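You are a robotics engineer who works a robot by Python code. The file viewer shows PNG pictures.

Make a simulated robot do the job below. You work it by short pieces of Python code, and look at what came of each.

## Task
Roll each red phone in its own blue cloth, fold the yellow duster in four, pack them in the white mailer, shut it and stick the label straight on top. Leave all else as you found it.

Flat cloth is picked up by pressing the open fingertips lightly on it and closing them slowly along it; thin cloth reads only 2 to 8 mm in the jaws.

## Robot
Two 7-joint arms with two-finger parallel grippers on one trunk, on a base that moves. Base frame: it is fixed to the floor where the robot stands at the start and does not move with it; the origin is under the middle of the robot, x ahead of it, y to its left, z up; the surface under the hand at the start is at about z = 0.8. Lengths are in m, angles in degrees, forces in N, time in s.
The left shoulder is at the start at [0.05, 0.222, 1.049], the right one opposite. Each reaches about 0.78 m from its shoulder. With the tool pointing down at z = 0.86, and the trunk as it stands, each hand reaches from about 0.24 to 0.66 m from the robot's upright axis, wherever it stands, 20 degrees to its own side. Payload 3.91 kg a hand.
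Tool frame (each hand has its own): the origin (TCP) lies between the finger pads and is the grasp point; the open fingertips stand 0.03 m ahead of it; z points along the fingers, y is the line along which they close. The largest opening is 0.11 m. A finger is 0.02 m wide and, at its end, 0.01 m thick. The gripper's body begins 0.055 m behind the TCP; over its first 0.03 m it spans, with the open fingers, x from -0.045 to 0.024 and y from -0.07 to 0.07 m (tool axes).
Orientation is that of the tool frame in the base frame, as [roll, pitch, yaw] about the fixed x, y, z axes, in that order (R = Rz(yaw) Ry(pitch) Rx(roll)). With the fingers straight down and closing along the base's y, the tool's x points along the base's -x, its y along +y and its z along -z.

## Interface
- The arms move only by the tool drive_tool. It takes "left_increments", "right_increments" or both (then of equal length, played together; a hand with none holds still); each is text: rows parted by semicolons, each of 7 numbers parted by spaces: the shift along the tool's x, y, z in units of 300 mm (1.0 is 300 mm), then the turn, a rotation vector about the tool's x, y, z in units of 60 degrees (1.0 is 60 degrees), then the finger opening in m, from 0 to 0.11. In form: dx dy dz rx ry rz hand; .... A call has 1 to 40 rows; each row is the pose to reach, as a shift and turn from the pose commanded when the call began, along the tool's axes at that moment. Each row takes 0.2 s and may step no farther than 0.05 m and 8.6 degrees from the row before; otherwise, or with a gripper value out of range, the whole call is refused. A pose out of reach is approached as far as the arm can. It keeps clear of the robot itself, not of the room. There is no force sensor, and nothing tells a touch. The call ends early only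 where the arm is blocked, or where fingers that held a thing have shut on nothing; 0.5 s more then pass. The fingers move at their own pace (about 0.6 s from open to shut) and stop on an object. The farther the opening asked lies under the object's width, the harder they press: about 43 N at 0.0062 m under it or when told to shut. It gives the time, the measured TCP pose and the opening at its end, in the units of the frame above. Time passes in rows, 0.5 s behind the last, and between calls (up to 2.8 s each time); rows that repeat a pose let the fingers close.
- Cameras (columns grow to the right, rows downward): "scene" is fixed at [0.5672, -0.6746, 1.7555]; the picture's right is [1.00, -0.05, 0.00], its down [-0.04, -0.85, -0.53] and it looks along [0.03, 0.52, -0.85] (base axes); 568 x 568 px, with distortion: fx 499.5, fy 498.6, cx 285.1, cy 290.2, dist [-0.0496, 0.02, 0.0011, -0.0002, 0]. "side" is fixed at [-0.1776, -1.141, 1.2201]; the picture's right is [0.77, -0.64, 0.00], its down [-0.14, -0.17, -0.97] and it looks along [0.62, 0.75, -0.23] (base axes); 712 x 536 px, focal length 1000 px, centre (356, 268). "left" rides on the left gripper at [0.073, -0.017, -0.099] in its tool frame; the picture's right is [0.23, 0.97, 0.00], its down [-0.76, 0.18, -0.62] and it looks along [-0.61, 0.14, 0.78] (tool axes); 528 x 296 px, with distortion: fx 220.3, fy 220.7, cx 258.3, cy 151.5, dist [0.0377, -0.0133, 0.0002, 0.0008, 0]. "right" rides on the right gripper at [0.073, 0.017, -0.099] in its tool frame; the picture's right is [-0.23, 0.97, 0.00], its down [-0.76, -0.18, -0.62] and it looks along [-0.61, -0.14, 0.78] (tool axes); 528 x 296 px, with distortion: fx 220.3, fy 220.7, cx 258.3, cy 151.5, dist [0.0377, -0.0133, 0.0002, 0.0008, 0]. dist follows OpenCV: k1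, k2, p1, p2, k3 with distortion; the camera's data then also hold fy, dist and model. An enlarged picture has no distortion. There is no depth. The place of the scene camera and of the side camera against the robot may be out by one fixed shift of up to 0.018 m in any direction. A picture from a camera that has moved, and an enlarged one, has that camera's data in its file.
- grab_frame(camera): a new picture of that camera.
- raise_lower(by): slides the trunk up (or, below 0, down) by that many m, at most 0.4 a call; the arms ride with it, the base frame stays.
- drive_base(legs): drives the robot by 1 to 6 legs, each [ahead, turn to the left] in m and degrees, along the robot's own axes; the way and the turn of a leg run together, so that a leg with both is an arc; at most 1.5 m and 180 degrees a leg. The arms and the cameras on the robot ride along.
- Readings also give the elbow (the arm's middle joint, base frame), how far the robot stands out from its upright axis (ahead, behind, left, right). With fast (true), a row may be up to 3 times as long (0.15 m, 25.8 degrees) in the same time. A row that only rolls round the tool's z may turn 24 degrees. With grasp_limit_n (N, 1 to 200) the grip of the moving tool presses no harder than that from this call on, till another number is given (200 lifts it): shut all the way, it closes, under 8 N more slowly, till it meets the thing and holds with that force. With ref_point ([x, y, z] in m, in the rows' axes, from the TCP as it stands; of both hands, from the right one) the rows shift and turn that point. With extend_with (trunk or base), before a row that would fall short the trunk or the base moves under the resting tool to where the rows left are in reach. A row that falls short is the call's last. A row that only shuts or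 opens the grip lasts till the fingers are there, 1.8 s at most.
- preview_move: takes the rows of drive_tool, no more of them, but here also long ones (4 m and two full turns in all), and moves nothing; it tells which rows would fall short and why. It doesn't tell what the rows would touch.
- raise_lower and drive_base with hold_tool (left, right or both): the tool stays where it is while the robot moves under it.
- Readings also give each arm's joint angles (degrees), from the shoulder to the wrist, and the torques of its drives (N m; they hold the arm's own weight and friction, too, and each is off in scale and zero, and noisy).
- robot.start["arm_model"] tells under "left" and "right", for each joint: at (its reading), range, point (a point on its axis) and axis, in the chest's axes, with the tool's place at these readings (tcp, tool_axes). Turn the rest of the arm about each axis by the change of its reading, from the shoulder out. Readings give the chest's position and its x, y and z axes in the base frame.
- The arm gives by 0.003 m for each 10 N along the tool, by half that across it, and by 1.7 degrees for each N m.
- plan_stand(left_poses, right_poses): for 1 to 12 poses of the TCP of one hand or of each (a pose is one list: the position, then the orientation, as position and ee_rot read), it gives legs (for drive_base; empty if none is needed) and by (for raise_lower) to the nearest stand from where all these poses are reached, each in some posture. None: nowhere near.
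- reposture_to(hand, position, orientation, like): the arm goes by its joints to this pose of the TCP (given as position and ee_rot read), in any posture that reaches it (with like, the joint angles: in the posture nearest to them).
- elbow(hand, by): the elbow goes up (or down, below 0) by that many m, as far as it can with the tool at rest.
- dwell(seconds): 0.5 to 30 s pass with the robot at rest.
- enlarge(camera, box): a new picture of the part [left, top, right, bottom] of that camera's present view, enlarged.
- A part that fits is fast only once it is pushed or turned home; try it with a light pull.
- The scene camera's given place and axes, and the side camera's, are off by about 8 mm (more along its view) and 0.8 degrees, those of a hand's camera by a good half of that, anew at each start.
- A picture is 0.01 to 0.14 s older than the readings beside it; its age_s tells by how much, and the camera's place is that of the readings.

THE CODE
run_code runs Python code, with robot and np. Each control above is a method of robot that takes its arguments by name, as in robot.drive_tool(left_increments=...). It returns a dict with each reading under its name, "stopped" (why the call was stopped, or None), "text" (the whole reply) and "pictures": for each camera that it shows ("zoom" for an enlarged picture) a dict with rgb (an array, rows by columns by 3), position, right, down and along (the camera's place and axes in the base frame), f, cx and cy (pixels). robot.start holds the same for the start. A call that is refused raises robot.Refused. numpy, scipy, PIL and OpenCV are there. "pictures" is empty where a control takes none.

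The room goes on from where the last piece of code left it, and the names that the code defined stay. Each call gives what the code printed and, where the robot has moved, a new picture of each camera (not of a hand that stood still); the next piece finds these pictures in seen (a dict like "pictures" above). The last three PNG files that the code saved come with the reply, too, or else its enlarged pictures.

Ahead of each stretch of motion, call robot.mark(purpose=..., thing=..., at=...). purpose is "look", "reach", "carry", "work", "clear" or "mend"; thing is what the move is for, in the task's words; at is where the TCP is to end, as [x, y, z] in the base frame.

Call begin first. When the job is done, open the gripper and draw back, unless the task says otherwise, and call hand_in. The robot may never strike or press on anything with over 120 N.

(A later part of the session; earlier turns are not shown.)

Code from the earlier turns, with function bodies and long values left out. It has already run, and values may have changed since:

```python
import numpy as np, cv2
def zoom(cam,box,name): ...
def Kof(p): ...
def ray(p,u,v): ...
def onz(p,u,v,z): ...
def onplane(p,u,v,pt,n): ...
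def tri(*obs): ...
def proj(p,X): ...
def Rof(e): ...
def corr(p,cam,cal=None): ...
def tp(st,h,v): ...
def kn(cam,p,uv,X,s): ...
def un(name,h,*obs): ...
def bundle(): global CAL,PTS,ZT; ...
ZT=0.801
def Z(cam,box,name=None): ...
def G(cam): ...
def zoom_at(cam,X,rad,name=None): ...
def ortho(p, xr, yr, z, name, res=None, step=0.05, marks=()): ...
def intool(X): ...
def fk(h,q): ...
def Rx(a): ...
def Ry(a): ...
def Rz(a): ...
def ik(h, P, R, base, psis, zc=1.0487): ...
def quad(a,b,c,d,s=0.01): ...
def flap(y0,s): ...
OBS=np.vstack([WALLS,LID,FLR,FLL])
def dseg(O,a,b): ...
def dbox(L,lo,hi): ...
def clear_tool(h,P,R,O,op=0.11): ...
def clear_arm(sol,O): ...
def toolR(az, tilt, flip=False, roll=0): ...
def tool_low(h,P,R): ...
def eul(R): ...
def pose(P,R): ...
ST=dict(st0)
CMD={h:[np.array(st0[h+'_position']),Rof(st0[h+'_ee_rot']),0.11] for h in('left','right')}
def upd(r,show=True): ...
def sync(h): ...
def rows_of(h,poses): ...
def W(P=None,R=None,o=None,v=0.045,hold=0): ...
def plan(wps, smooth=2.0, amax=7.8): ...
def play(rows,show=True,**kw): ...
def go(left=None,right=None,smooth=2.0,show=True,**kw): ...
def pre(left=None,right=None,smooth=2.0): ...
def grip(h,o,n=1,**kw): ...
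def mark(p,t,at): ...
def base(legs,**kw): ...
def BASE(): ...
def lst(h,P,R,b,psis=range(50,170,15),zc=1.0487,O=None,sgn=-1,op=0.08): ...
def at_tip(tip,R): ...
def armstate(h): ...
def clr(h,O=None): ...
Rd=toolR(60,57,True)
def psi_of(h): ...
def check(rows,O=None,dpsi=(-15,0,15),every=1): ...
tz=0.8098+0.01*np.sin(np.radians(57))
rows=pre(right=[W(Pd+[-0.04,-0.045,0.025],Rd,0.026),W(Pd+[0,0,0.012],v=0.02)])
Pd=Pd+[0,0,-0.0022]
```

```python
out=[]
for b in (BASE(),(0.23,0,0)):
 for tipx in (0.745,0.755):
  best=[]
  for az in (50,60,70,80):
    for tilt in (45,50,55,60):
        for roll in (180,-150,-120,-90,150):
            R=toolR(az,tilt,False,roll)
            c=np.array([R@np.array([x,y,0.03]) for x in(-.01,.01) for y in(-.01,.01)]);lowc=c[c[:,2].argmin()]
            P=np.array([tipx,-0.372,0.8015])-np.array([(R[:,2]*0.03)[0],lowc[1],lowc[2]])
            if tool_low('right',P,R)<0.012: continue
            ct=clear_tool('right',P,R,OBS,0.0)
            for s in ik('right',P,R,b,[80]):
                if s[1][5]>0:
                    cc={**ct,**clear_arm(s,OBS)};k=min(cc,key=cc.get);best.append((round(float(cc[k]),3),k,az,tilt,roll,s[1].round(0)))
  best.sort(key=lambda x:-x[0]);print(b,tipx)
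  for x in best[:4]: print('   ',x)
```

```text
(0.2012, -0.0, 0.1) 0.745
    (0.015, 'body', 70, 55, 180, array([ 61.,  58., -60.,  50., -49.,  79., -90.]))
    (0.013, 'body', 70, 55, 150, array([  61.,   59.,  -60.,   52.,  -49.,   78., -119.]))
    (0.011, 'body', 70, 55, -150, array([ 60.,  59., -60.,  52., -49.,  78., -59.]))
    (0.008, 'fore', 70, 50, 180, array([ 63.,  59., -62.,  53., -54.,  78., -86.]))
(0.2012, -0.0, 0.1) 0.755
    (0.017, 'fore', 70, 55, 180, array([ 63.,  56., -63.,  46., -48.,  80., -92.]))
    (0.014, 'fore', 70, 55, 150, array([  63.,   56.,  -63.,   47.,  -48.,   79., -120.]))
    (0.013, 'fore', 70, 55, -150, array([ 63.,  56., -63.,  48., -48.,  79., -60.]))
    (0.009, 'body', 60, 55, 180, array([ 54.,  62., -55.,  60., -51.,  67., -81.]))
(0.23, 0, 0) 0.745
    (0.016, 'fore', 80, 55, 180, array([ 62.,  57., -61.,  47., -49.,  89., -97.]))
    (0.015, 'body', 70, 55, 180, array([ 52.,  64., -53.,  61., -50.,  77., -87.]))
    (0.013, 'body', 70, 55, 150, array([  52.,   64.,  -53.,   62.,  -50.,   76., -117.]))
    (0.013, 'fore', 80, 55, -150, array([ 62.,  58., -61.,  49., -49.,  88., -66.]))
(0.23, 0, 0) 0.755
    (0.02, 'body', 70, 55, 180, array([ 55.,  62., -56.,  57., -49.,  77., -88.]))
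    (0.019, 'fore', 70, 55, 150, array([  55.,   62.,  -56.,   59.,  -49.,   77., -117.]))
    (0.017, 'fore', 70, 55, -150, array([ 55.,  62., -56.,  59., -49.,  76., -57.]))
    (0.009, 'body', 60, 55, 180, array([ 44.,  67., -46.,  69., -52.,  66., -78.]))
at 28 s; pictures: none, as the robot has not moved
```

```python
Rh=toolR(70,55,True)
c=np.array([Rh@np.array([x,y,0.03]) for x in(-.01,.01) for y in(-.01,.01)]);lowc=c[c[:,2].argmin()]
cc=c[np.argsort(c[:,2])[:2]];print(cc)
Ph=np.array([0.751,-0.377,0.8025])-np.array([(Rh[:,2]*0.03)[0],cc[:,1].min(),cc[0,2]])
print(Ph)
w=[W(CMD['right'][0]+[0.003,0.003,0.008],v=0.015),W(Ph+[-0.005,-0.025,0.014],Rh,0.0,v=0.03),W(Ph+[0,0,0.011],v=0.02),W(Ph,v=0.006)]
rows=pre(right=w,smooth=1.0);check(rows,dpsi=(0,10))
```

```text
[[-0.003   0.0211 -0.0254]
 [ 0.0158  0.0143 -0.0254]]
[ 0.7426 -0.3913  0.8279]
rows 8 every row is in reach
r 0 [ 0.716 -0.482  0.835] body 0.057 low 0.026  | up 0.035 | up 0.046 [ 60.  63. -59.  40. -44.  82. -94.]
r 1 [ 0.722 -0.463  0.839] body 0.043 low 0.031  | up 0.032 | up 0.045 [ 62.  62. -61.  42. -44.  82. -94.]
r 2 [ 0.731 -0.438  0.841] body 0.029 low 0.034  | up 0.028 | up 0.041 [ 64.  60. -64.  43. -45.  83. -93.]
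r 3 [ 0.738 -0.415  0.841] body 0.020 low 0.036  | up 0.024 | fore 0.028 [ 66.  58. -66.  44. -46.  83. -93.]
r 4 [ 0.741 -0.398  0.84 ] body 0.013 low 0.034  | fore 0.018 | fore 0.017 [ 65.  58. -66.  48. -46.  80. -91.]
r 5 [ 0.743 -0.391  0.835] body 0.013 low 0.030  | fore 0.016 | fore 0.015 [ 65.  58. -65.  49. -46.  79. -90.]
r 6 [ 0.743 -0.391  0.83 ] body 0.015 low 0.025  | up 0.016 | fore 0.017 [ 64.  57. -65.  48. -46.  79. -91.]
r 7 [ 0.743 -0.391  0.828] body 0.016 low 0.022  | up 0.015 | fore 0.018 [ 64.  57. -65.  48. -46.  79. -91.]
at 28 s; pictures: scene, side
```

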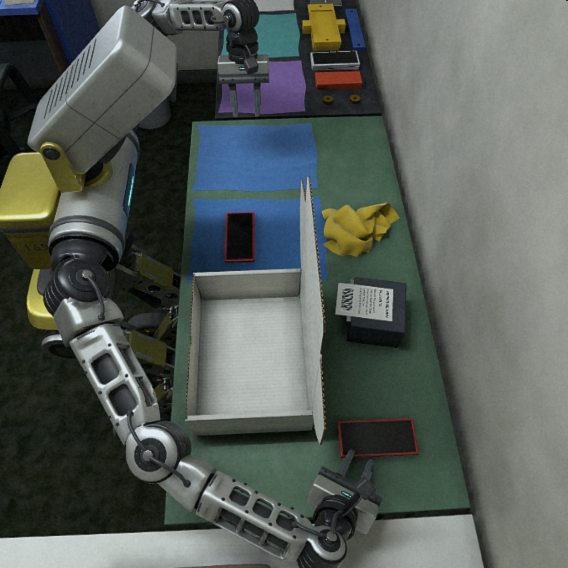

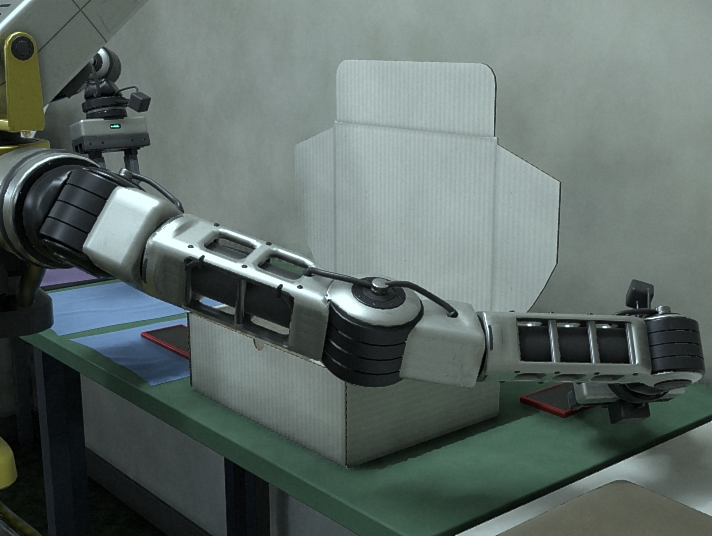

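```python
mark('mend','red phone',Ph)
play(rows);clr('right')
mark('work','red phone',Ph+[-0.024,-0.058,0])
go(right=[W(Ph+[-0.024,-0.058,0],v=0.014)],smooth=1.0)
o=ortho(Z('scene',[270,370,470,540]),(0.55,0.9),(-0.6,-0.3),ZT+0.007,'o3.png')
```

```text
right n 8 at [0.7431, -0.391, 0.8281] err mm [0.5 0.3 0.2] deg 0.1 op 0.0 elb [0.415, -0.453, 0.959] q [57.6, 53.6, -48.7, 46.5, -57.9, 83.0, -88.6] zc 1.0491
right clear {'body': 0.016, 'side': 0.076, 'cam': 0.08, 'fl': 0.048, 'fing': 0.077, 'up': 0.011, 'fore': 0.017, 'drum': 0.038}
right n 6 at [0.7192, -0.4492, 0.8287] err mm [0.6 0.1 0.8] deg 0.2 op 0.0 elb [0.415, -0.456, 0.969] q [60.1, 54.6, -48.3, 34.5, -58.2, 91.7, -97.0] zc 1.0491
at 32 s; pictures: scene, right, side, o3.png
```

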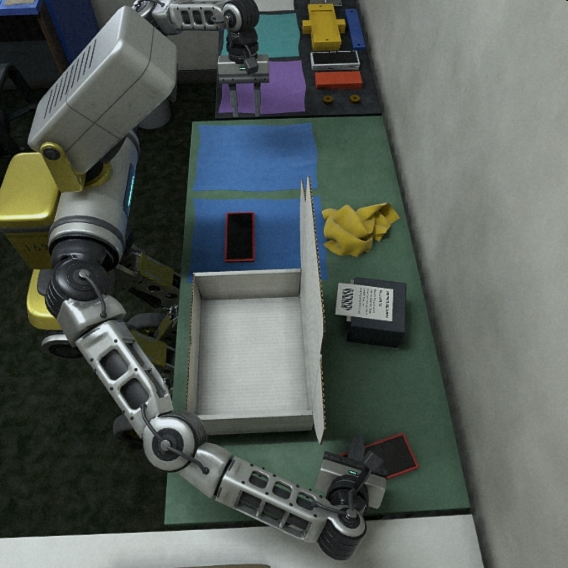

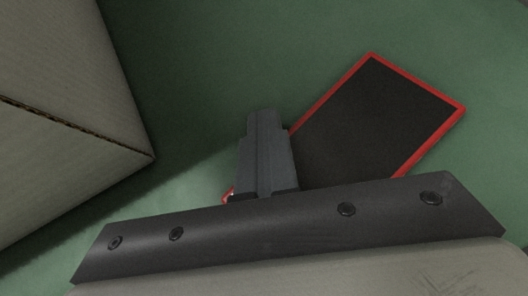

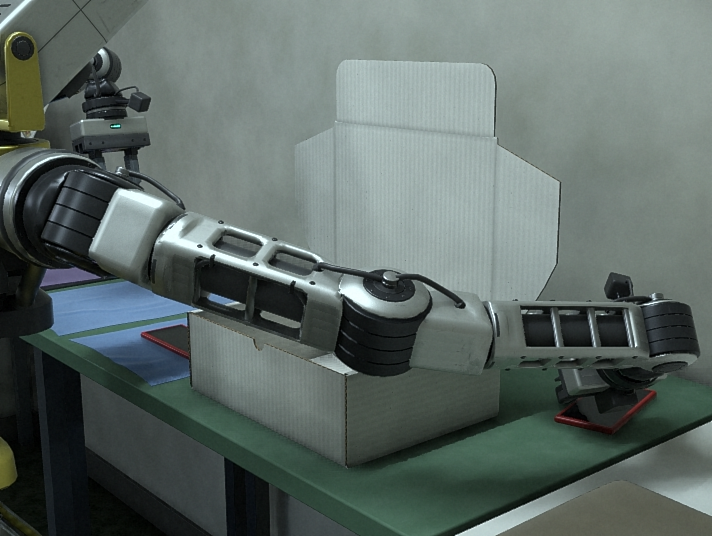

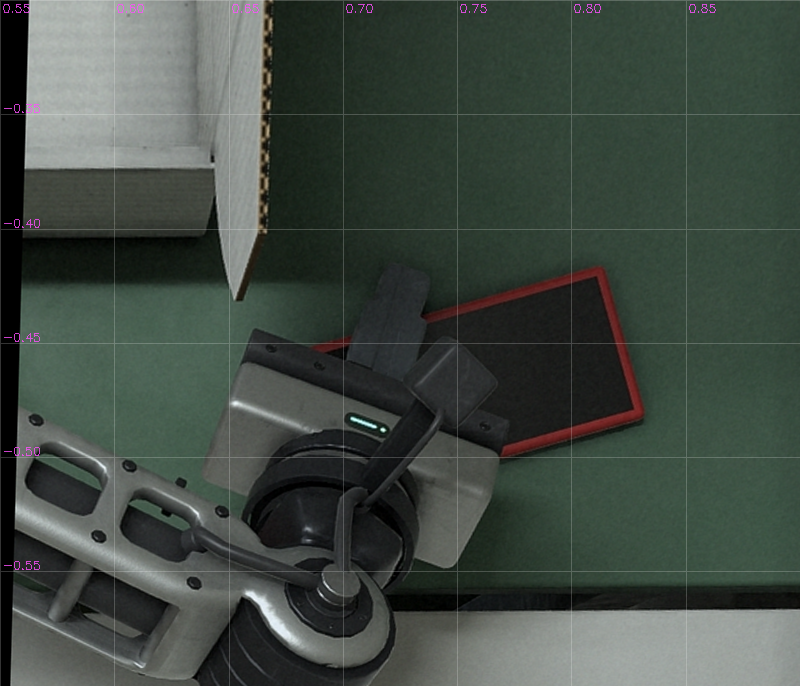

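```python
pr=G('right');a=onz(pr,371,51,0.807);b=onz(pr,467,109,0.807);c=onz(pr,221,200,0.807);print(a,b,c,np.degrees(np.arctan2(*(a-c)[[1,0]])))
C2=np.array([0.752,-0.470])
for az in (16,24,30):
  for tilt in (35,45,50,55,60):
    R=toolR(az,tilt,True);P=at_tip((*C2,0.8005+0.01*np.sin(np.radians(tilt))),R)
    ct=clear_tool('right',P,R,OBS,0.1)
    for s in ik('right',P,R,BASE(),[65]):
        if s[1][5]>0:
            cc={**ct,**clear_arm(s,OBS)};print(az,tilt,{k:round(float(v),3) for k,v in cc.items()},s[1].round(0))
```

```text
[ 0.8161 -0.4166  0.807 ] [ 0.834 -0.481  0.807] [ 0.6773 -0.4566  0.807 ] 16.056047652888225
16 35 {'body': 0.012, 'side': 0.041, 'cam': 0.081, 'fl': -0.012, 'fing': 0.044, 'up': 0.049, 'fore': -0.016, 'drum': -0.031} [  35.   64.  -22.   79. -104.   66.  -17.]
16 45 {'body': 0.011, 'side': 0.056, 'cam': 0.057, 'fl': 0.013, 'fing': 0.037, 'up': 0.064, 'fore': 0.015, 'drum': 0.002} [  20.   64.  -10.   83. -101.   56.  -21.]
16 50 {'body': 0.01, 'side': 0.065, 'cam': 0.047, 'fl': 0.024, 'fing': 0.034, 'up': 0.071, 'fore': 0.031, 'drum': 0.018} [ 14.  63.  -5.  85. -99.  50. -24.]
16 55 {'body': 0.012, 'side': 0.073, 'cam': 0.039, 'fl': 0.033, 'fing': 0.032, 'up': 0.078, 'fore': 0.046, 'drum': 0.033} [  9.  62.  -1.  86. -95.  45. -28.]
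16 60 {'body': 0.021, 'side': 0.073, 'cam': 0.035, 'fl': 0.043, 'fing': 0.031, 'up': 0.083, 'fore': 0.054, 'drum': 0.047} [  5.  61.   2.  86. -91.  40. -33.]
24 35 {'body': 0.015, 'side': 0.052, 'cam': 0.084, 'fl': 0.002, 'fing': 0.045, 'up': 0.046, 'fore': -0.002, 'drum': -0.021} [ 38.  64. -25.  74. -98.  68. -30.]
24 45 {'body': 0.013, 'side': 0.068, 'cam': 0.062, 'fl': 0.026, 'fing': 0.041, 'up': 0.059, 'fore': 0.025, 'drum': 0.008} [ 25.  64. -14.  77. -92.  59. -35.]
24 50 {'body': 0.013, 'side': 0.077, 'cam': 0.054, 'fl': 0.037, 'fing': 0.041, 'up': 0.065, 'fore': 0.041, 'drum': 0.024} [ 19.  64.  -9.  78. -88.  54. -39.]
24 55 {'body': 0.021, 'side': 0.087, 'cam': 0.048, 'fl': 0.046, 'fing': 0.04, 'up': 0.07, 'fore': 0.057, 'drum': 0.04} [ 14.  63.  -5.  79. -83.  50. -44.]
24 60 {'body': 0.03, 'side': 0.088, 'cam': 0.046, 'fl': 0.056, 'fing': 0.04, 'up': 0.074, 'fore': 0.062, 'drum': 0.055} [ 10.  62.  -2.  79. -78.  46. -50.]
30 35 {'body': 0.018, 'side': 0.062, 'cam': 0.086, 'fl': 0.013, 'fing': 0.048, 'up': 0.043, 'fore': 0.009, 'drum': -0.009} [ 42.  63. -28.  70. -93.  70. -39.]
30 45 {'body': 0.016, 'side': 0.077, 'cam': 0.067, 'fl': 0.036, 'fing': 0.048, 'up': 0.053, 'fore': 0.034, 'drum': 0.015} [ 30.  64. -17.  72. -86.  62. -45.]
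30 50 {'body': 0.021, 'side': 0.086, 'cam': 0.06, 'fl': 0.047, 'fing': 0.048, 'up': 0.058, 'fore': 0.05, 'drum': 0.031} [ 24.  64. -13.  73. -82.  58. -49.]
30 55 {'body': 0.03, 'side': 0.096, 'cam': 0.055, 'fl': 0.056, 'fing': 0.048, 'up': 0.062, 'fore': 0.064, 'drum': 0.047} [ 20.  63.  -9.  73. -76.  55. -54.]
30 60 {'body': 0.039, 'side': 0.099, 'cam': 0.054, 'fl': 0.066, 'fing': 0.048, 'up': 0.065, 'fore': 0.064, 'drum': 0.063} [ 16.  62.  -6.  72. -70.  52. -60.]
at 32 s; pictures: none, as the robot has not moved
```

```python
C2=np.array([0.754,-0.4695]);R2=toolR(24,55,True);d2=np.array([np.cos(np.radians(20)),np.sin(np.radians(20))])
P2=at_tip((*(C2+0.007*d2),0.8003+0.01*np.sin(np.radians(55))),R2)
w=[W(CMD['right'][0]+[0.003,0.003,0.018],v=0.015),W(P2+[0,-0.006,0.02],toolR(40,56,True),0.07),W(P2+[0,0,0.016],R2,0.094),W(P2,v=0.008)]
rows=plan({'right':w},1.5);check(rows,dpsi=(0,10))
mark('reach','red phone',P2)
play(rows);clr('right')
k1=zoom_at('side',(0.755,-0.47,0.82),0.07,'k1.png')
```

```text
r 0 [ 0.719 -0.448  0.833] body 0.043 low 0.027  | up 0.022 | up 0.034 [ 64.  58. -61.  37. -49.  89. -97.]
r 1 [ 0.722 -0.449  0.843] body 0.034 low 0.037  | up 0.027 | up 0.039 [ 64.  59. -61.  40. -48.  87. -95.]
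r 2 [ 0.726 -0.455  0.846] body 0.032 low 0.040  | up 0.032 | up 0.046 [ 61.  62. -58.  45. -48.  81. -90.]
r 3 [ 0.73  -0.464  0.846] body 0.033 low 0.039  | up 0.039 | up 0.053 [ 56.  65. -53.  51. -49.  74. -84.]
r 4 [ 0.734 -0.474  0.846] body 0.032 low 0.039  | up 0.047 | drum 0.059 [ 50.  68. -48.  56. -50.  66. -78.]
r 5 [ 0.737 -0.48   0.845] body 0.029 low 0.038  | drum 0.052 | drum 0.052 [ 43.  70. -42.  62. -53.  58. -71.]
r 6 [ 0.738 -0.48   0.844] body 0.020 low 0.037  | drum 0.039 | drum 0.039 [ 35.  71. -34.  70. -59.  50. -60.]
r 7 [ 0.738 -0.478  0.841] body 0.011 low 0.035  | drum 0.029 | drum 0.029 [ 27.  72. -27.  76. -67.  43. -49.]
r 8 [ 0.738 -0.477  0.835] body 0.013 low 0.030  | drum 0.029 | drum 0.028 [ 25.  72. -26.  78. -71.  41. -45.]
r 9 [ 0.738 -0.477  0.828] body 0.017 low 0.023  | drum 0.031 | drum 0.031 [ 24.  71. -25.  77. -70.  41. -46.]
r 10 [ 0.738 -0.477  0.826] body 0.019 low 0.020  | drum 0.033 | drum 0.032 [ 24.  71. -25.  77. -70.  40. -46.]
right n 11 at [0.7394, -0.4772, 0.8259] err mm [ 1.3 -0.1  0.2] deg 0.1 op 0.0936 elb [0.316, -0.507, 0.989] q [39.4, 75.4, -48.1, 76.2, -58.9, 34.9, -50.9] zc 1.0491
right clear {'body': 0.019, 'side': 0.084, 'cam': 0.055, 'fl': 0.043, 'fing': 0.046, 'up': 0.095, 'fore': 0.049, 'drum': 0.031}
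at 34 s; pictures: scene, right, side, k1.png
```

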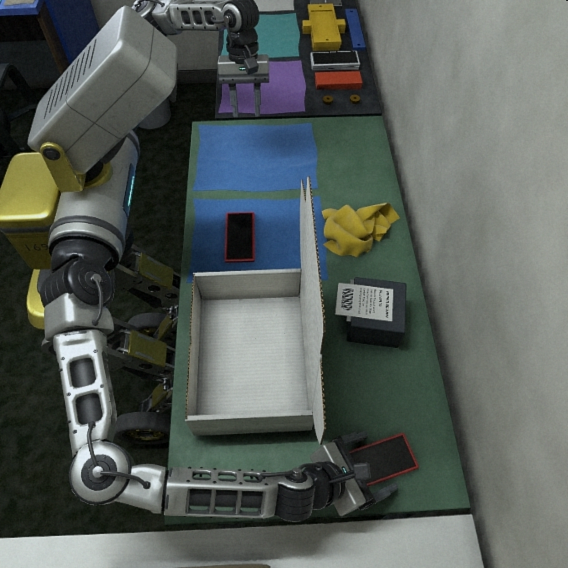

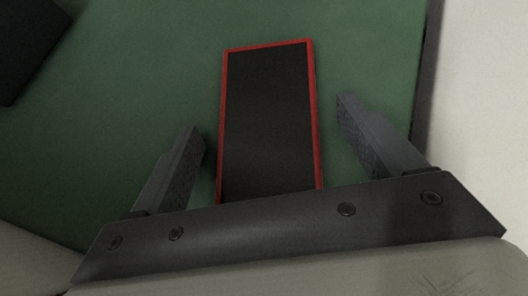

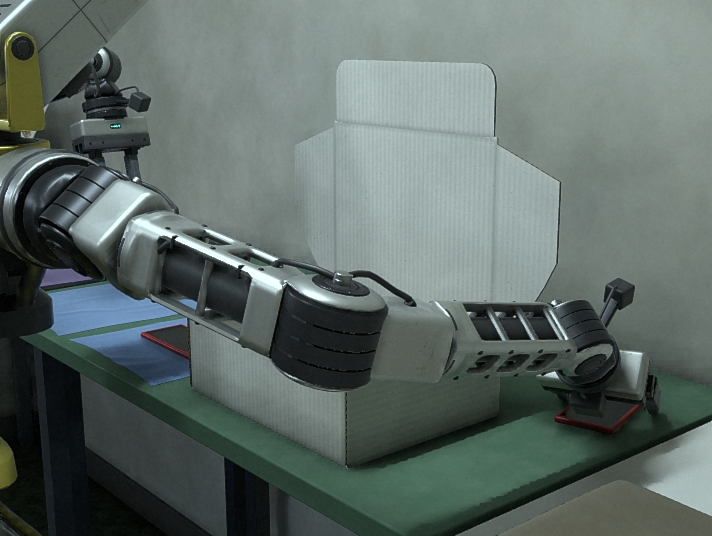

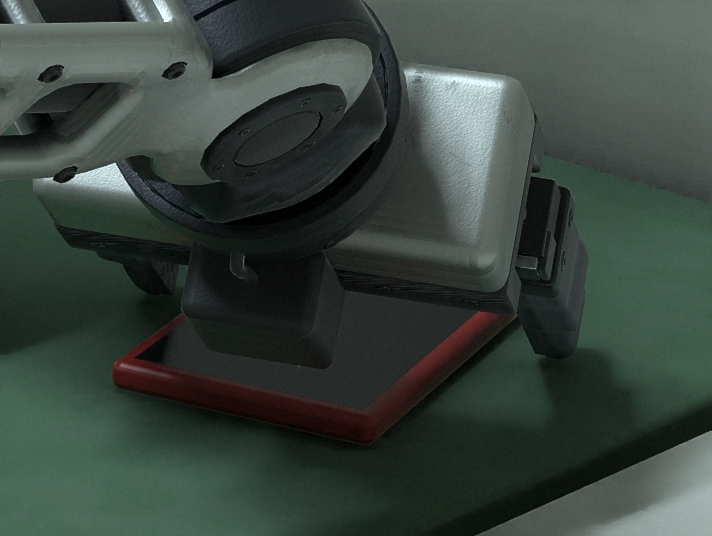

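```python
P2=P2+[-0.001,0,-0.0007]
play({'right':[(P2,R2,0.085),(P2,R2,0.078)]},show=False)
grip('right',0.0,grasp_limit_n=30)
mark('carry','red phone',(0.5,0.345,0.83))
w=[W(P2+[-0.01,-0.01,0.008],v=0.01),W(P2+[-0.06,-0.035,0.02],v=0.03)]
go(right=w,smooth=1.5);clr('right')
k1=zoom_at('side',CMD['right'][0],0.09,'k1.png')
```

```text
right n 1 at [0.738, -0.4772, 0.8256] err mm [ 0.9 -0.1  0.6] deg 0.0 op 0.0696 elb [0.314, -0.5069, 0.989] q [39.0, 75.7, -48.0, 76.5, -58.6, 34.6, -51.1] zc 1.0491
!! clock: 37.4
left_position: [0.5287, 0.3094, 1.0001]
left_ee_rot: [179.9, -14.9, -90.2]
left_opening: 0.0402
left_joint angles: [129.5, 80.5, -105.1, 117.1, -61.2, 98.7, -49.0]
left_joint torques: [6.39, -4.9, 5.61, -2.4, 0.32, -0.14, 0.07]
left_elbow: [0.304, 0.513, 1.088]
right_position: [0.6809, -0.5109, 0.8445]
right_ee_rot: [179.7, -55.1, 24.3]
right_opening: 0.0434
right_joint angles: [27.7, 89.5, -45.6, 82.8, -35.9, 32.5, -66.7]
right_joint torques: [6.16, 11.14, 5.95, -1.66, 0.06, -0.2, 0.22]
right_elbow: [0.269, -0.52, 1.041]
right joints allow a turn about the tool's z of: [230.0, -100.0]
trunk travel left (down, up): [-0.291, 0.191]
robot x, y, heading: [0.2012, -0.0, 0.1]
stands out: [0.52, 0.29, 0.58, 0.63]
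chest position: [0.1985, 0.0, 1.0491]
chest axes: [[1.0, 0.0, 0.0], [0.0, 1.0, 0.0], [0.0, 0.0, 1.0]]
stopped in row 6 (right hand): the held thing left the tool; the commanded pose is now the measured one
right clear {'body': 0.041, 'side': 0.107, 'cam': 0.042, 'fl': 0.077, 'fing': 0.072, 'up': 0.148, 'fore': 0.101, 'drum': 0.085}
at 37 s; pictures: scene, right, side, k1.png
```

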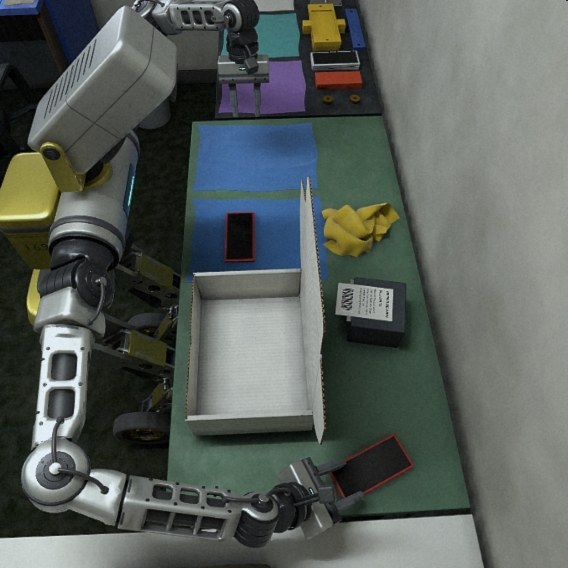

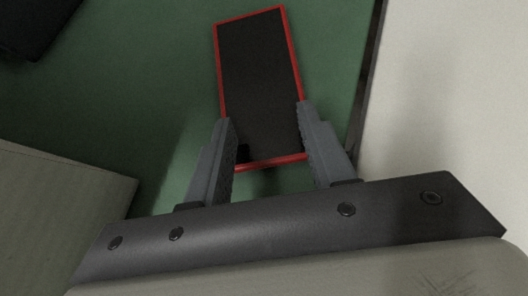

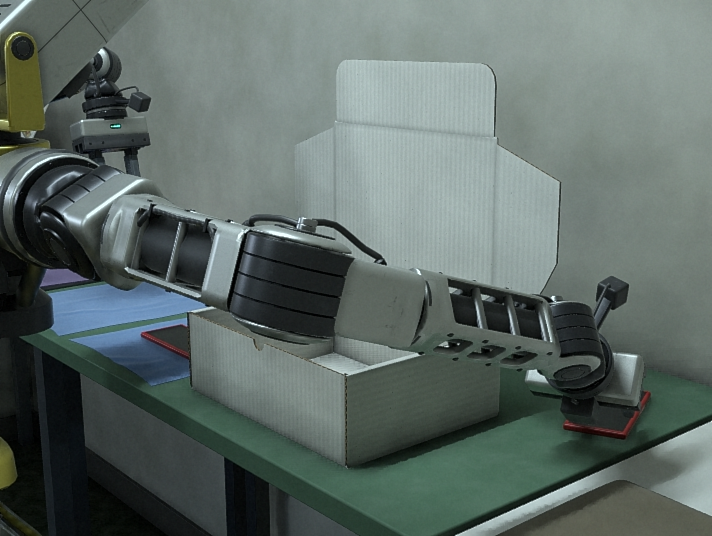

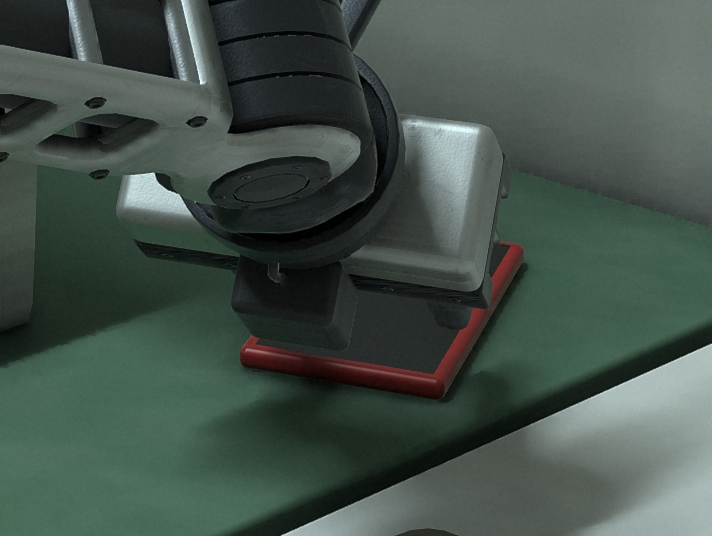

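```python
pr=G('right');cs=np.array([onz(pr,*uv,0.807) for uv in[(213,22),(284,4),(309,157),(232,170)]]);print(cs)
zs=Z('scene',[300,410,440,530]);ortho(zs,(0.62,0.86),(-0.58,-0.38),0.807,'o3.png',marks=cs)
f=(cs[0]+cs[1])/2;az=np.degrees(np.arctan2(*((cs[0]-cs[3]+cs[1]-cs[2])[[1,0]])));print(cs.mean(0),az)
```

```text
[[ 0.7996 -0.4183  0.807 ]
 [ 0.825  -0.4806  0.807 ]
 [ 0.6923 -0.5337  0.807 ]
 [ 0.6692 -0.4809  0.807 ]]
[ 0.7465 -0.4784  0.807 ] 23.736416919384194
at 39 s; pictures: o3.png
```

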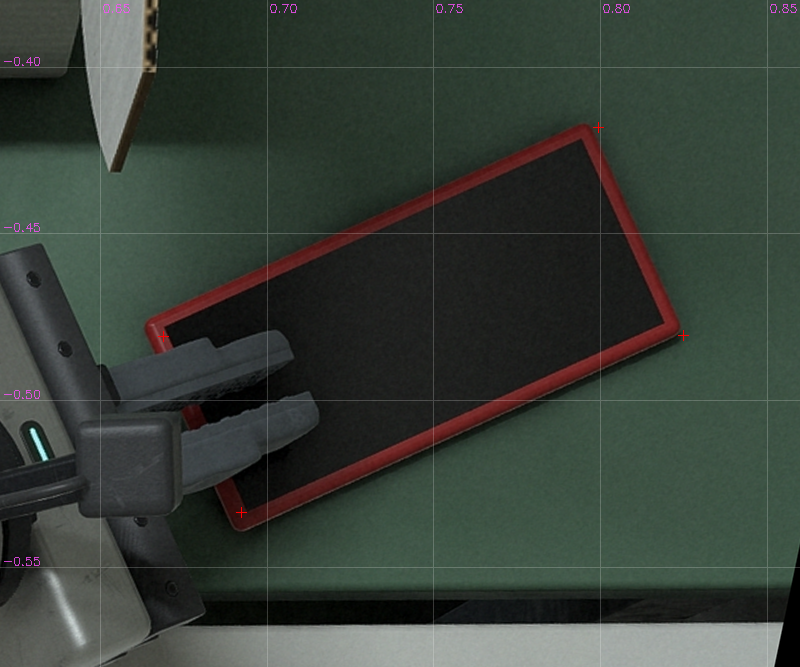

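```python
d2=np.array([np.cos(np.radians(24)),np.sin(np.radians(24))]);C2=np.array([0.7445,-0.478])
P2=at_tip((*(C2-0.008*d2),0.7992+0.01*np.sin(np.radians(55))),R2)
CMD['right'][2]=0.02
mark('mend','red phone',P2)
go(right=[W(P2+[-0.01,-0.005,0.018],R2,0.09,hold=4),W(P2+[0,0,0.012]),W(P2,v=0.007)],smooth=1.0);clr('right')
grip('right',0.0,grasp_limit_n=14)
k1=zoom_at('side',CMD['right'][0],0.08,'k1.png')
```

```text
right n 7 at [0.7152, -0.4904, 0.8254] err mm [0.5 0.8 0.8] deg 0.2 op 0.09 elb [0.295, -0.513, 1.002] q [32.5, 80.1, -44.9, 78.8, -51.0, 33.5, -57.0] zc 1.0491
right clear {'body': 0.032, 'side': 0.096, 'cam': 0.045, 'fl': 0.058, 'fing': 0.049, 'up': 0.115, 'fore': 0.073, 'drum': 0.055}
right n 1 at [0.7151, -0.4915, 0.8254] err mm [ 0.4 -0.3  0.8] deg 0.2 op 0.0698 elb [0.295, -0.513, 1.002] q [32.4, 80.1, -44.8, 78.5, -50.8, 33.6, -57.2] zc 1.0491
at 42 s; pictures: scene, right, side, k1.png
```

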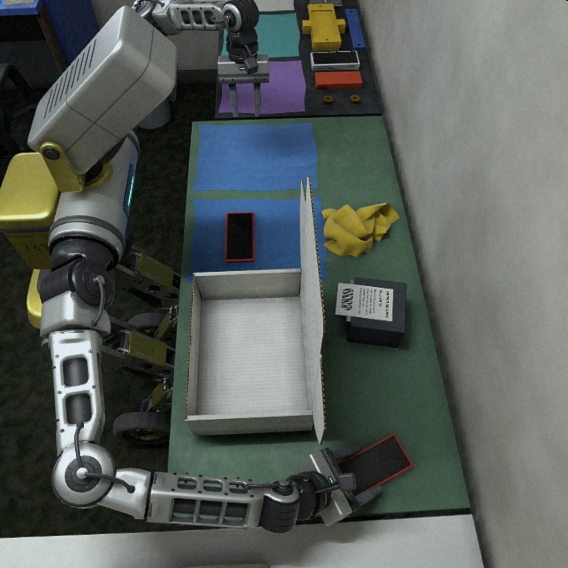

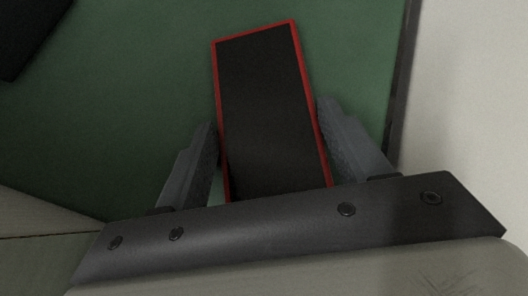

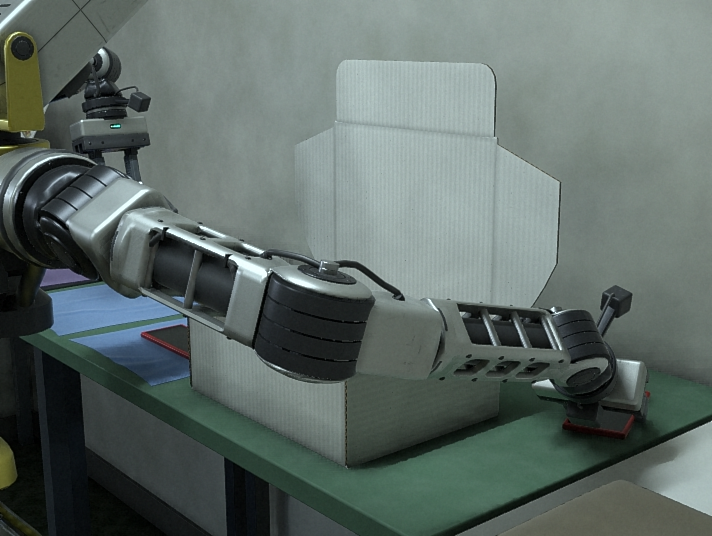

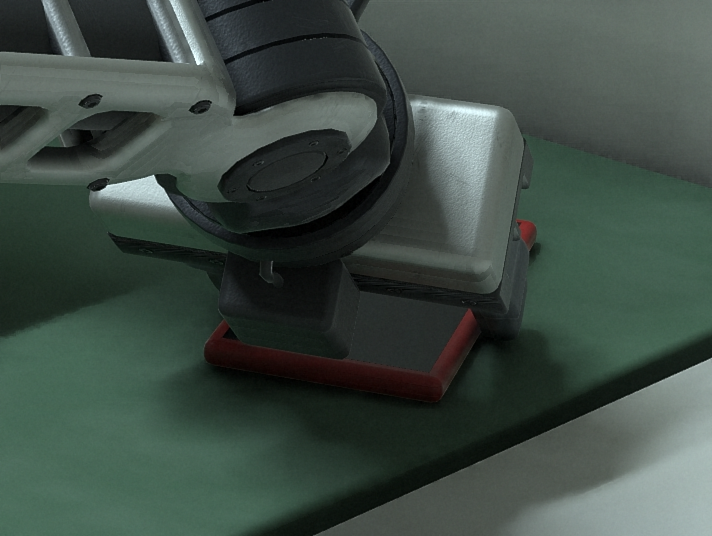

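```python
mark('carry','red phone',P2+[-0.19,0,0])
base([[-0.19,0]]);clr('right')
zs=Z('scene',[200,420,340,540]);ortho(zs,(0.42,0.68),(-0.58,-0.38),0.807,'o3.png')
```

```text
t 43.9 stopped None
  left [0.339, 0.3092, 1.0002] [180.0, -14.9, -90.3] op 0.0402 elb [0.115, 0.512, 1.088] q [129.5, 80.5, -105.1, 117.1, -61.2, 98.7, -49.0]
  right [0.5238, -0.4919, 0.8254] [-180.0, -55.1, 23.9] op 0.0696 elb [0.104, -0.513, 1.003] q [32.3, 80.3, -44.8, 78.8, -50.7, 33.4, -57.2]
[0.0061, -0.0029, -0.1] [0.56, 0.29, 0.58, 0.61]
right clear {'body': 0.035, 'side': 0.098, 'cam': 0.109, 'fl': 0.091, 'fing': 0.029, 'up': 0.281, 'fore': 0.114, 'drum': 0.104}
at 44 s; pictures: scene, right, left, side, o3.png
```

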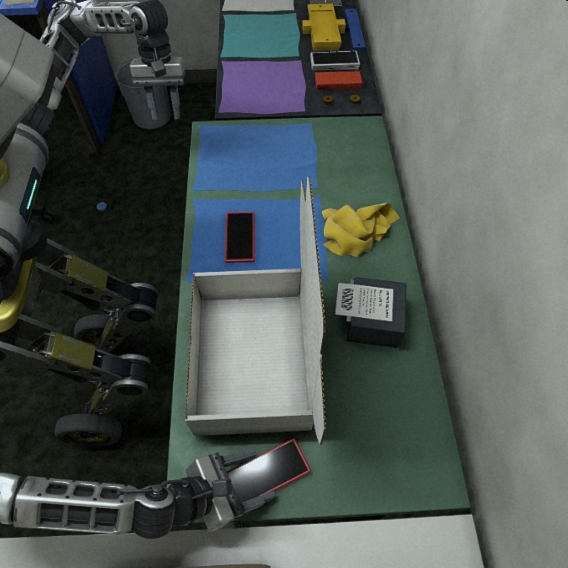

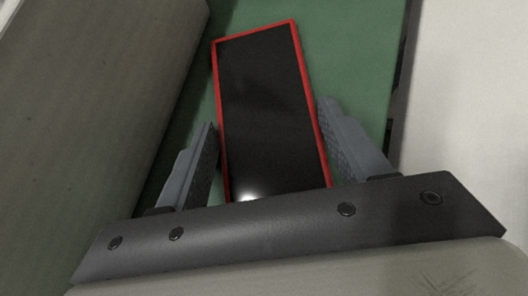

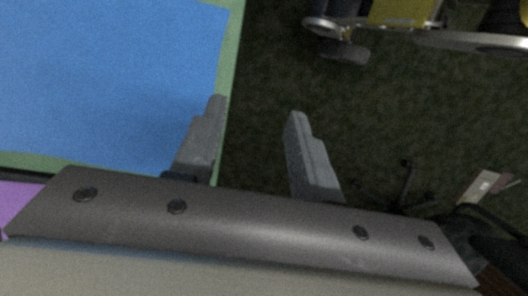

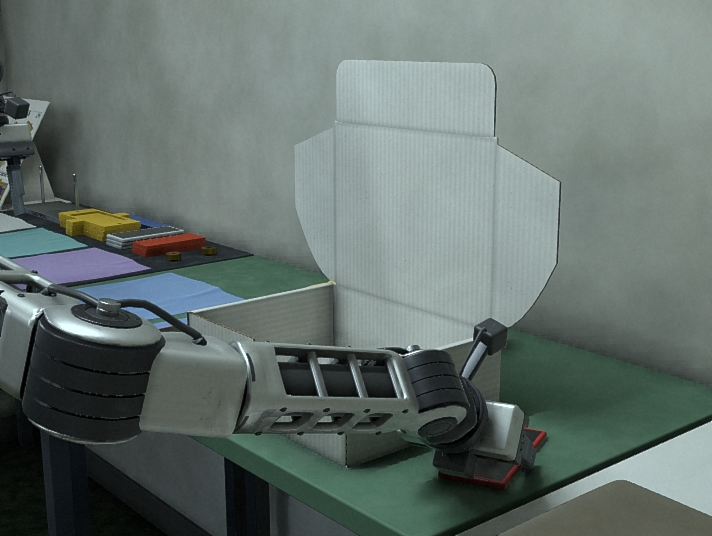

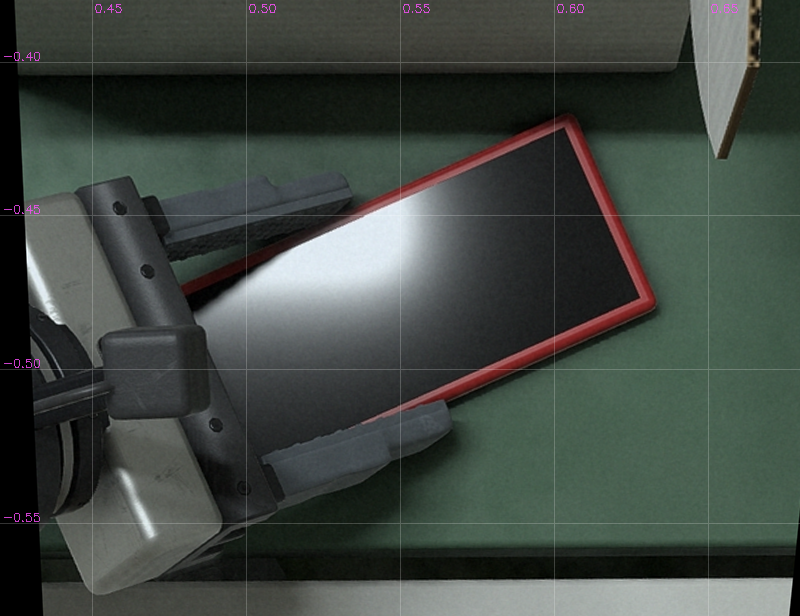

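```python
C2=np.array([0.553,-0.4785,0]);C3=np.array([0.550,-0.497,0]);Q=Rz(-16)
Pn=C3+Q@(CMD['right'][0]-C2);Pn[2]=0.8248;Rn=Q@CMD['right'][1]
mark('carry','red phone',Pn)
go(right=[W(Pn,Rn,v=0.012)],smooth=1.0)
R3=toolR(8,12,True);P3=at_tip((C3[0]+0.001,C3[1],0.8003+0.01*np.sin(np.radians(12))),R3)
Rm=toolR(8,33,True)
w=[W(o=0.088,hold=1.5),W(at_tip((C3[0],C3[1],0.811),Rm),Rm),W(P3+[0,0,0.004],R3),W(P3,v=0.004)]
rows=plan({'right':w},1.0);check(rows,dpsi=(0,),every=2)
mark('reach','red phone',P3)
play(rows)
grip('right',0.0,grasp_limit_n=25)
k1=zoom_at('side',(0.55,-0.5,0.82),0.08,'k1.png')
```

```text
right n 4 at [0.5178, -0.5017, 0.8253] err mm [-0.4  0.1  0.5] deg 0.3 op 0.0696 elb [0.089, -0.518, 1.024] q [35.0, 85.6, -53.3, 89.4, -79.0, 17.0, -16.8] zc 1.0491
r 0 [ 0.518 -0.502  0.825] body 0.031 low 0.019  | drum 0.074 [ 39.  85. -57.  89. -79.  17. -17.]
r 2 [ 0.522 -0.501  0.828] body 0.030 low 0.031  | drum 0.072 [ 69.  84. -86.  88. -82.  24. -12.]
r 4 [ 0.532 -0.5    0.835] body 0.026 low 0.061  | drum 0.084 [  96.   77. -108.   81.  -82.   42.   -8.]
r 6 [ 0.54  -0.498  0.836] body 0.023 low 0.077  | drum 0.096 [  97.   68. -108.   69.  -80.   59.   -9.]
r 8 [ 0.545 -0.498  0.833] body 0.021 low 0.081  | drum 0.090 [  95.   60. -105.   59.  -80.   70.  -11.]
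right n 10 at [0.5444, -0.4983, 0.8317] err mm [-0.4 -0.4 -0. ] deg 0.3 op 0.0882 elb [0.219, -0.467, 0.992] q [66.8, 58.2, -55.1, 59.2, -105.4, 84.2, -11.8] zc 1.0491
right n 1 at [0.5444, -0.4982, 0.8316] err mm [-0.4 -0.3 -0.1] deg 0.2 op 0.0696 elb [0.221, -0.466, 0.992] q [67.1, 57.8, -55.3, 58.6, -105.5, 84.6, -12.0] zc 1.0491
at 49 s; pictures: scene, right, side, k1.png
```

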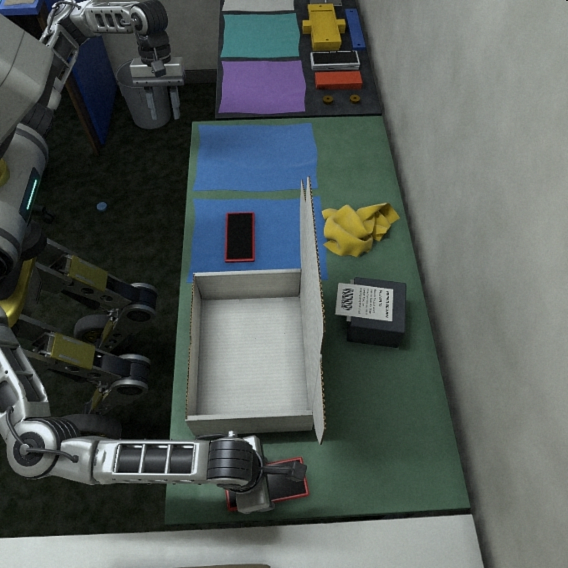

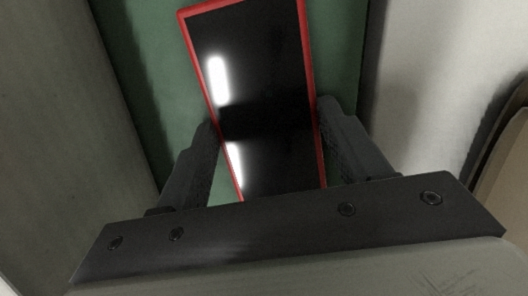

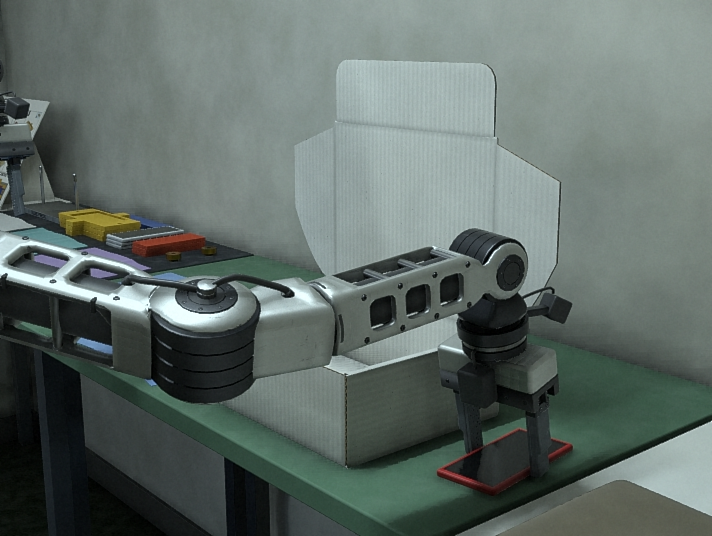

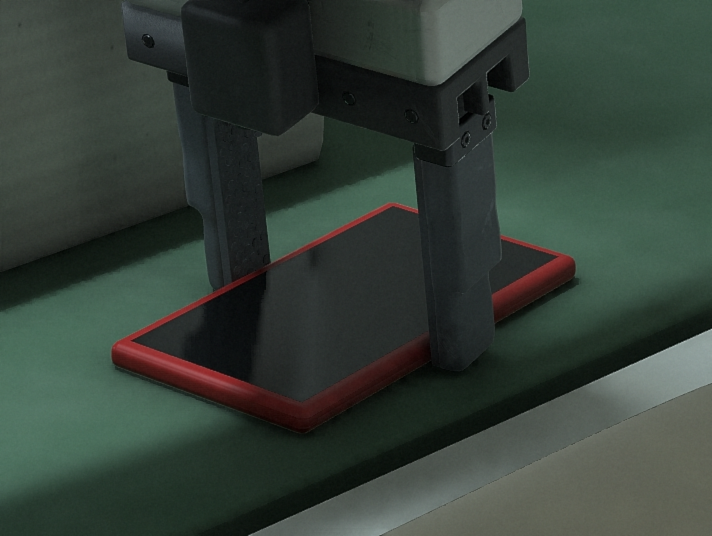

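```python
ZT=0.800
mark('carry','red phone',(0.503,0.345,0.834))
go(right=[W(P3+[-0.005,-0.003,0.025],v=0.015),W((0.50,-0.49,0.965)),W((0.44,-0.30,0.985),toolR(45,12,True)),W((0.41,-0.17,0.985),toolR(65,12,True))]);clr('right')
print(ST['stands out'])
```

```text
right n 14 at [0.4097, -0.17, 0.985] err mm [-0.3 -0.   0. ] deg 0.3 op 0.0696 elb [0.267, -0.435, 1.047] q [87.2, 48.7, -61.7, 112.7, -81.0, 102.7, 0.6] zc 1.0484
right clear {'body': 0.13, 'side': 0.144, 'cam': 0.163, 'fl': 0.17, 'fing': 0.05, 'up': 0.148, 'fore': 0.163, 'drum': 0.187}
[0.46, 0.29, 0.58, 0.5]
at 52 s; pictures: scene, right, side
```

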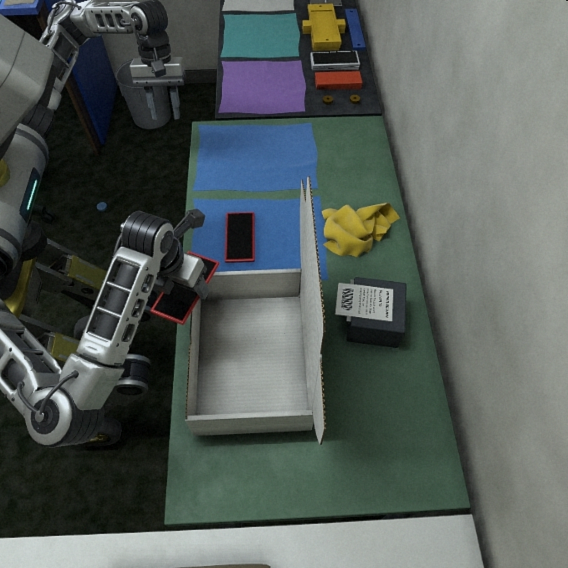

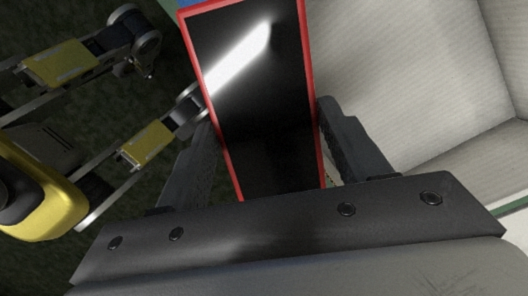

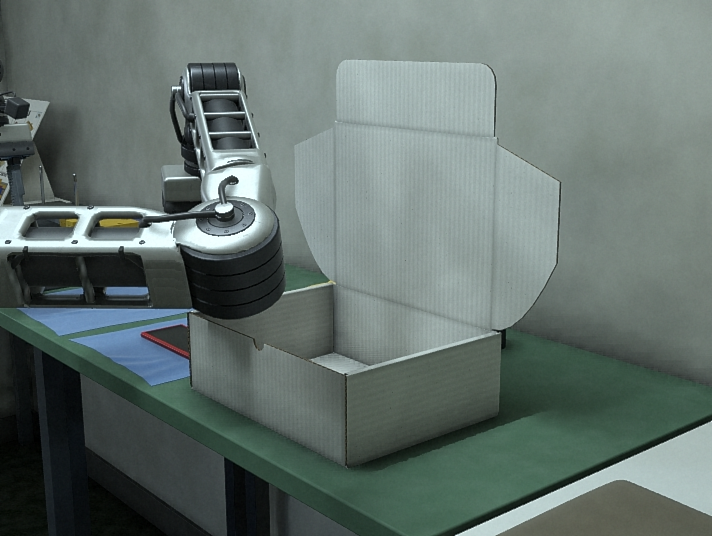

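```python
b2=(0.115,0.26,0)
RR15=toolR(90,15,True);RL15=toolR(-90,15,True)
for h,R,pts in(('right',RR15,[(0.395,0.265),(0.69,0.265),(0.5,0.345),(0.395,0.0)]),('left',RL15,[(0.395,0.43),(0.69,0.43),(0.69,0.30),(0.395,0.17)])):
    for p in pts:
        s=[x for x in ik(h,at_tip((*p,0.803),R),R,b2,[70,90]) if x[1][5]>0];print(h,p,[(x[1].round(0),x[2].round(2)) for x in s])
b=BASE();dx,dy=b2[0]-b[0],b2[1]-b[1];a=np.degrees(np.arctan2(dy,dx))
legs=[[0,float(a-b[2])],[float(np.hypot(dx,dy)),0],[0,float(-a)]];print(legs)
mark('carry','red phone',(0.503,0.345,0.834))
base(legs)
```

```text
right (0.395, 0.265) [(array([  67.,   25.,  -77.,  129., -107.,   91.,    9.]), array([ 0.42, -0.07,  0.94])), (array([  87.,   26.,  -94.,  129., -100.,   73.,   14.]), array([ 0.44, -0.08,  1.03]))]
right (0.69, 0.265) [(array([ 79.,   4., -72.,  47., -98.,  85., -50.]), array([0.46, 0.04, 1.  ])), (array([ 87.,   5., -91.,  47., -80.,  77., -50.]), array([0.46, 0.03, 1.03]))]
right (0.5, 0.345) [(array([  72.,    9.,  -77.,   97., -105.,   87.,   -6.]), array([0.45, 0.01, 0.96])), (array([ 87.,  11., -93.,  97., -92.,  72.,  -4.]), array([0.46, 0.  , 1.03]))]
right (0.395, 0.0) [(array([ -0.,  69.,   1., 137., -94.,  95., -43.]), array([ 0.18, -0.24,  0.94])), (array([ 17.,  87., -24., 137., -87.,  76., -43.]), array([ 0.19, -0.26,  1.03]))]
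left (0.395, 0.43) [(array([ 39.,  62., -44., 141., -99.,  92., -21.]), array([0.27, 0.74, 0.94])), (array([ 81.,  69., -90., 141., -93.,  73., -19.]), array([0.29, 0.75, 1.03]))]
left (0.69, 0.43) [(array([ 75.,  28., -67.,  60., -96.,  90., -61.]), array([0.43, 0.61, 0.99])), (array([ 86.,  30., -90.,  60., -79.,  79., -61.]), array([0.43, 0.61, 1.03]))]
left (0.69, 0.3) [(array([ 78.,  12., -71.,  54., -98.,  86., -51.]), array([0.46, 0.52, 0.99])), (array([ 87.,  13., -91.,  54., -80.,  77., -51.]), array([0.46, 0.53, 1.03]))]
left (0.395, 0.17) [(array([  70.,    8.,  -81.,  116., -109.,   90.,   14.]), array([0.45, 0.5 , 0.95])), (array([ 87.,   9., -94., 116., -99.,  73.,  18.]), array([0.46, 0.51, 1.03]))]
[[0, 67.99574152997688], [0.27929654491239236, 0], [0, -67.69574152997689]]
t 59.8 stopped None
  left [0.4423, 0.5687, 0.9999] [179.9, -14.9, -89.7] op 0.0402 elb [0.217, 0.77, 1.088] q [129.3, 80.4, -104.9, 117.1, -61.1, 98.7, -48.9]
  right [0.518, 0.0902, 0.9851] [-180.0, -12.1, 65.7] op 0.0696 elb [0.378, -0.176, 1.047] q [87.1, 48.8, -61.6, 112.9, -81.1, 102.7, 0.3]
[0.1157, 0.2572, 0.5] [0.46, 0.29, 0.58, 0.5]
at 60 s; pictures: scene, right, left, side
```

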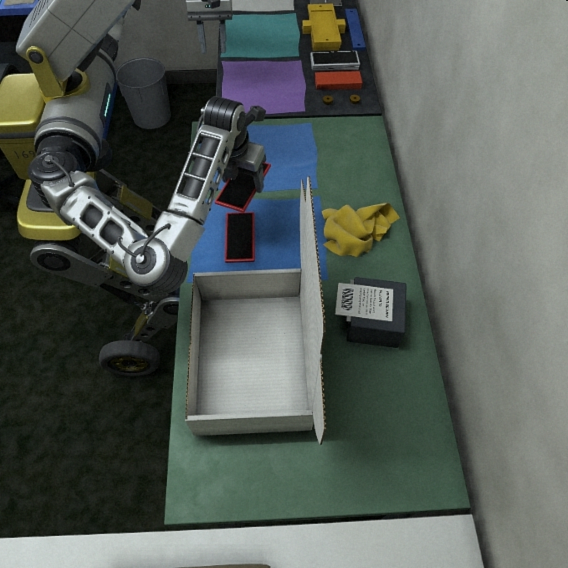

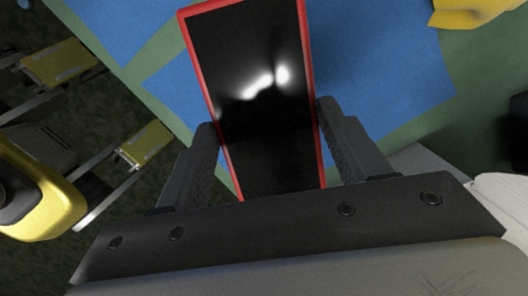

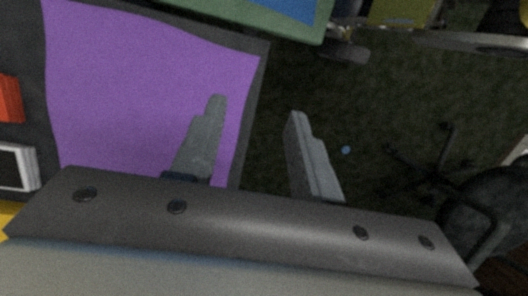

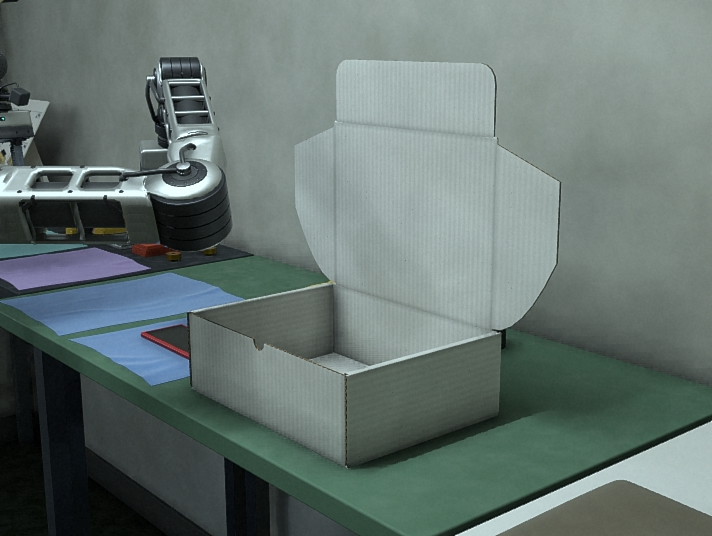

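```python
def trunk(by,**kw):
    r=upd(robot.raise_lower(by=by,**kw),False);sync('left');sync('right');print(r['stopped'],ST['chest position']);return r
R4=toolR(90,12,True);PA=at_tip((0.5025,0.345,0.8),R4);PA[2]=0.8338
mark('carry','red phone',PA)
trunk(0.06,hold_tool='both')
rows=pre(right=[W(PA+[0,-0.05,0.10],R4),W(PA+[0,0,0.015],v=0.035),W(PA,v=0.008)])
play(rows);clr('right')
grip('right',0.084)
```

```text
None [0.1148, 0.2565, 1.1073]
rows 12 every row is in reach
right n 12 at [0.5022, 0.3385, 0.8337] err mm [-0.3 -0.3 -0.1] deg 0.2 op 0.0696 elb [0.448, 0.016, 1.009] q [70.4, 7.9, -84.2, 91.9, -108.0, 81.6, -7.2] zc 1.1072
right clear {'body': 0.317, 'side': 0.3, 'cam': 0.402, 'fl': 0.302, 'fing': 0.357, 'up': 0.094, 'fore': 0.111, 'drum': 0.288}
right n 1 at [0.5022, 0.3387, 0.8349] err mm [-0.3 -0.1  1.1] deg 0.2 op 0.0836 elb [0.448, 0.016, 1.01] q [70.4, 7.9, -84.2, 91.9, -107.9, 81.7, -7.2] zc 1.1072
at 65 s; pictures: scene, right, side
```

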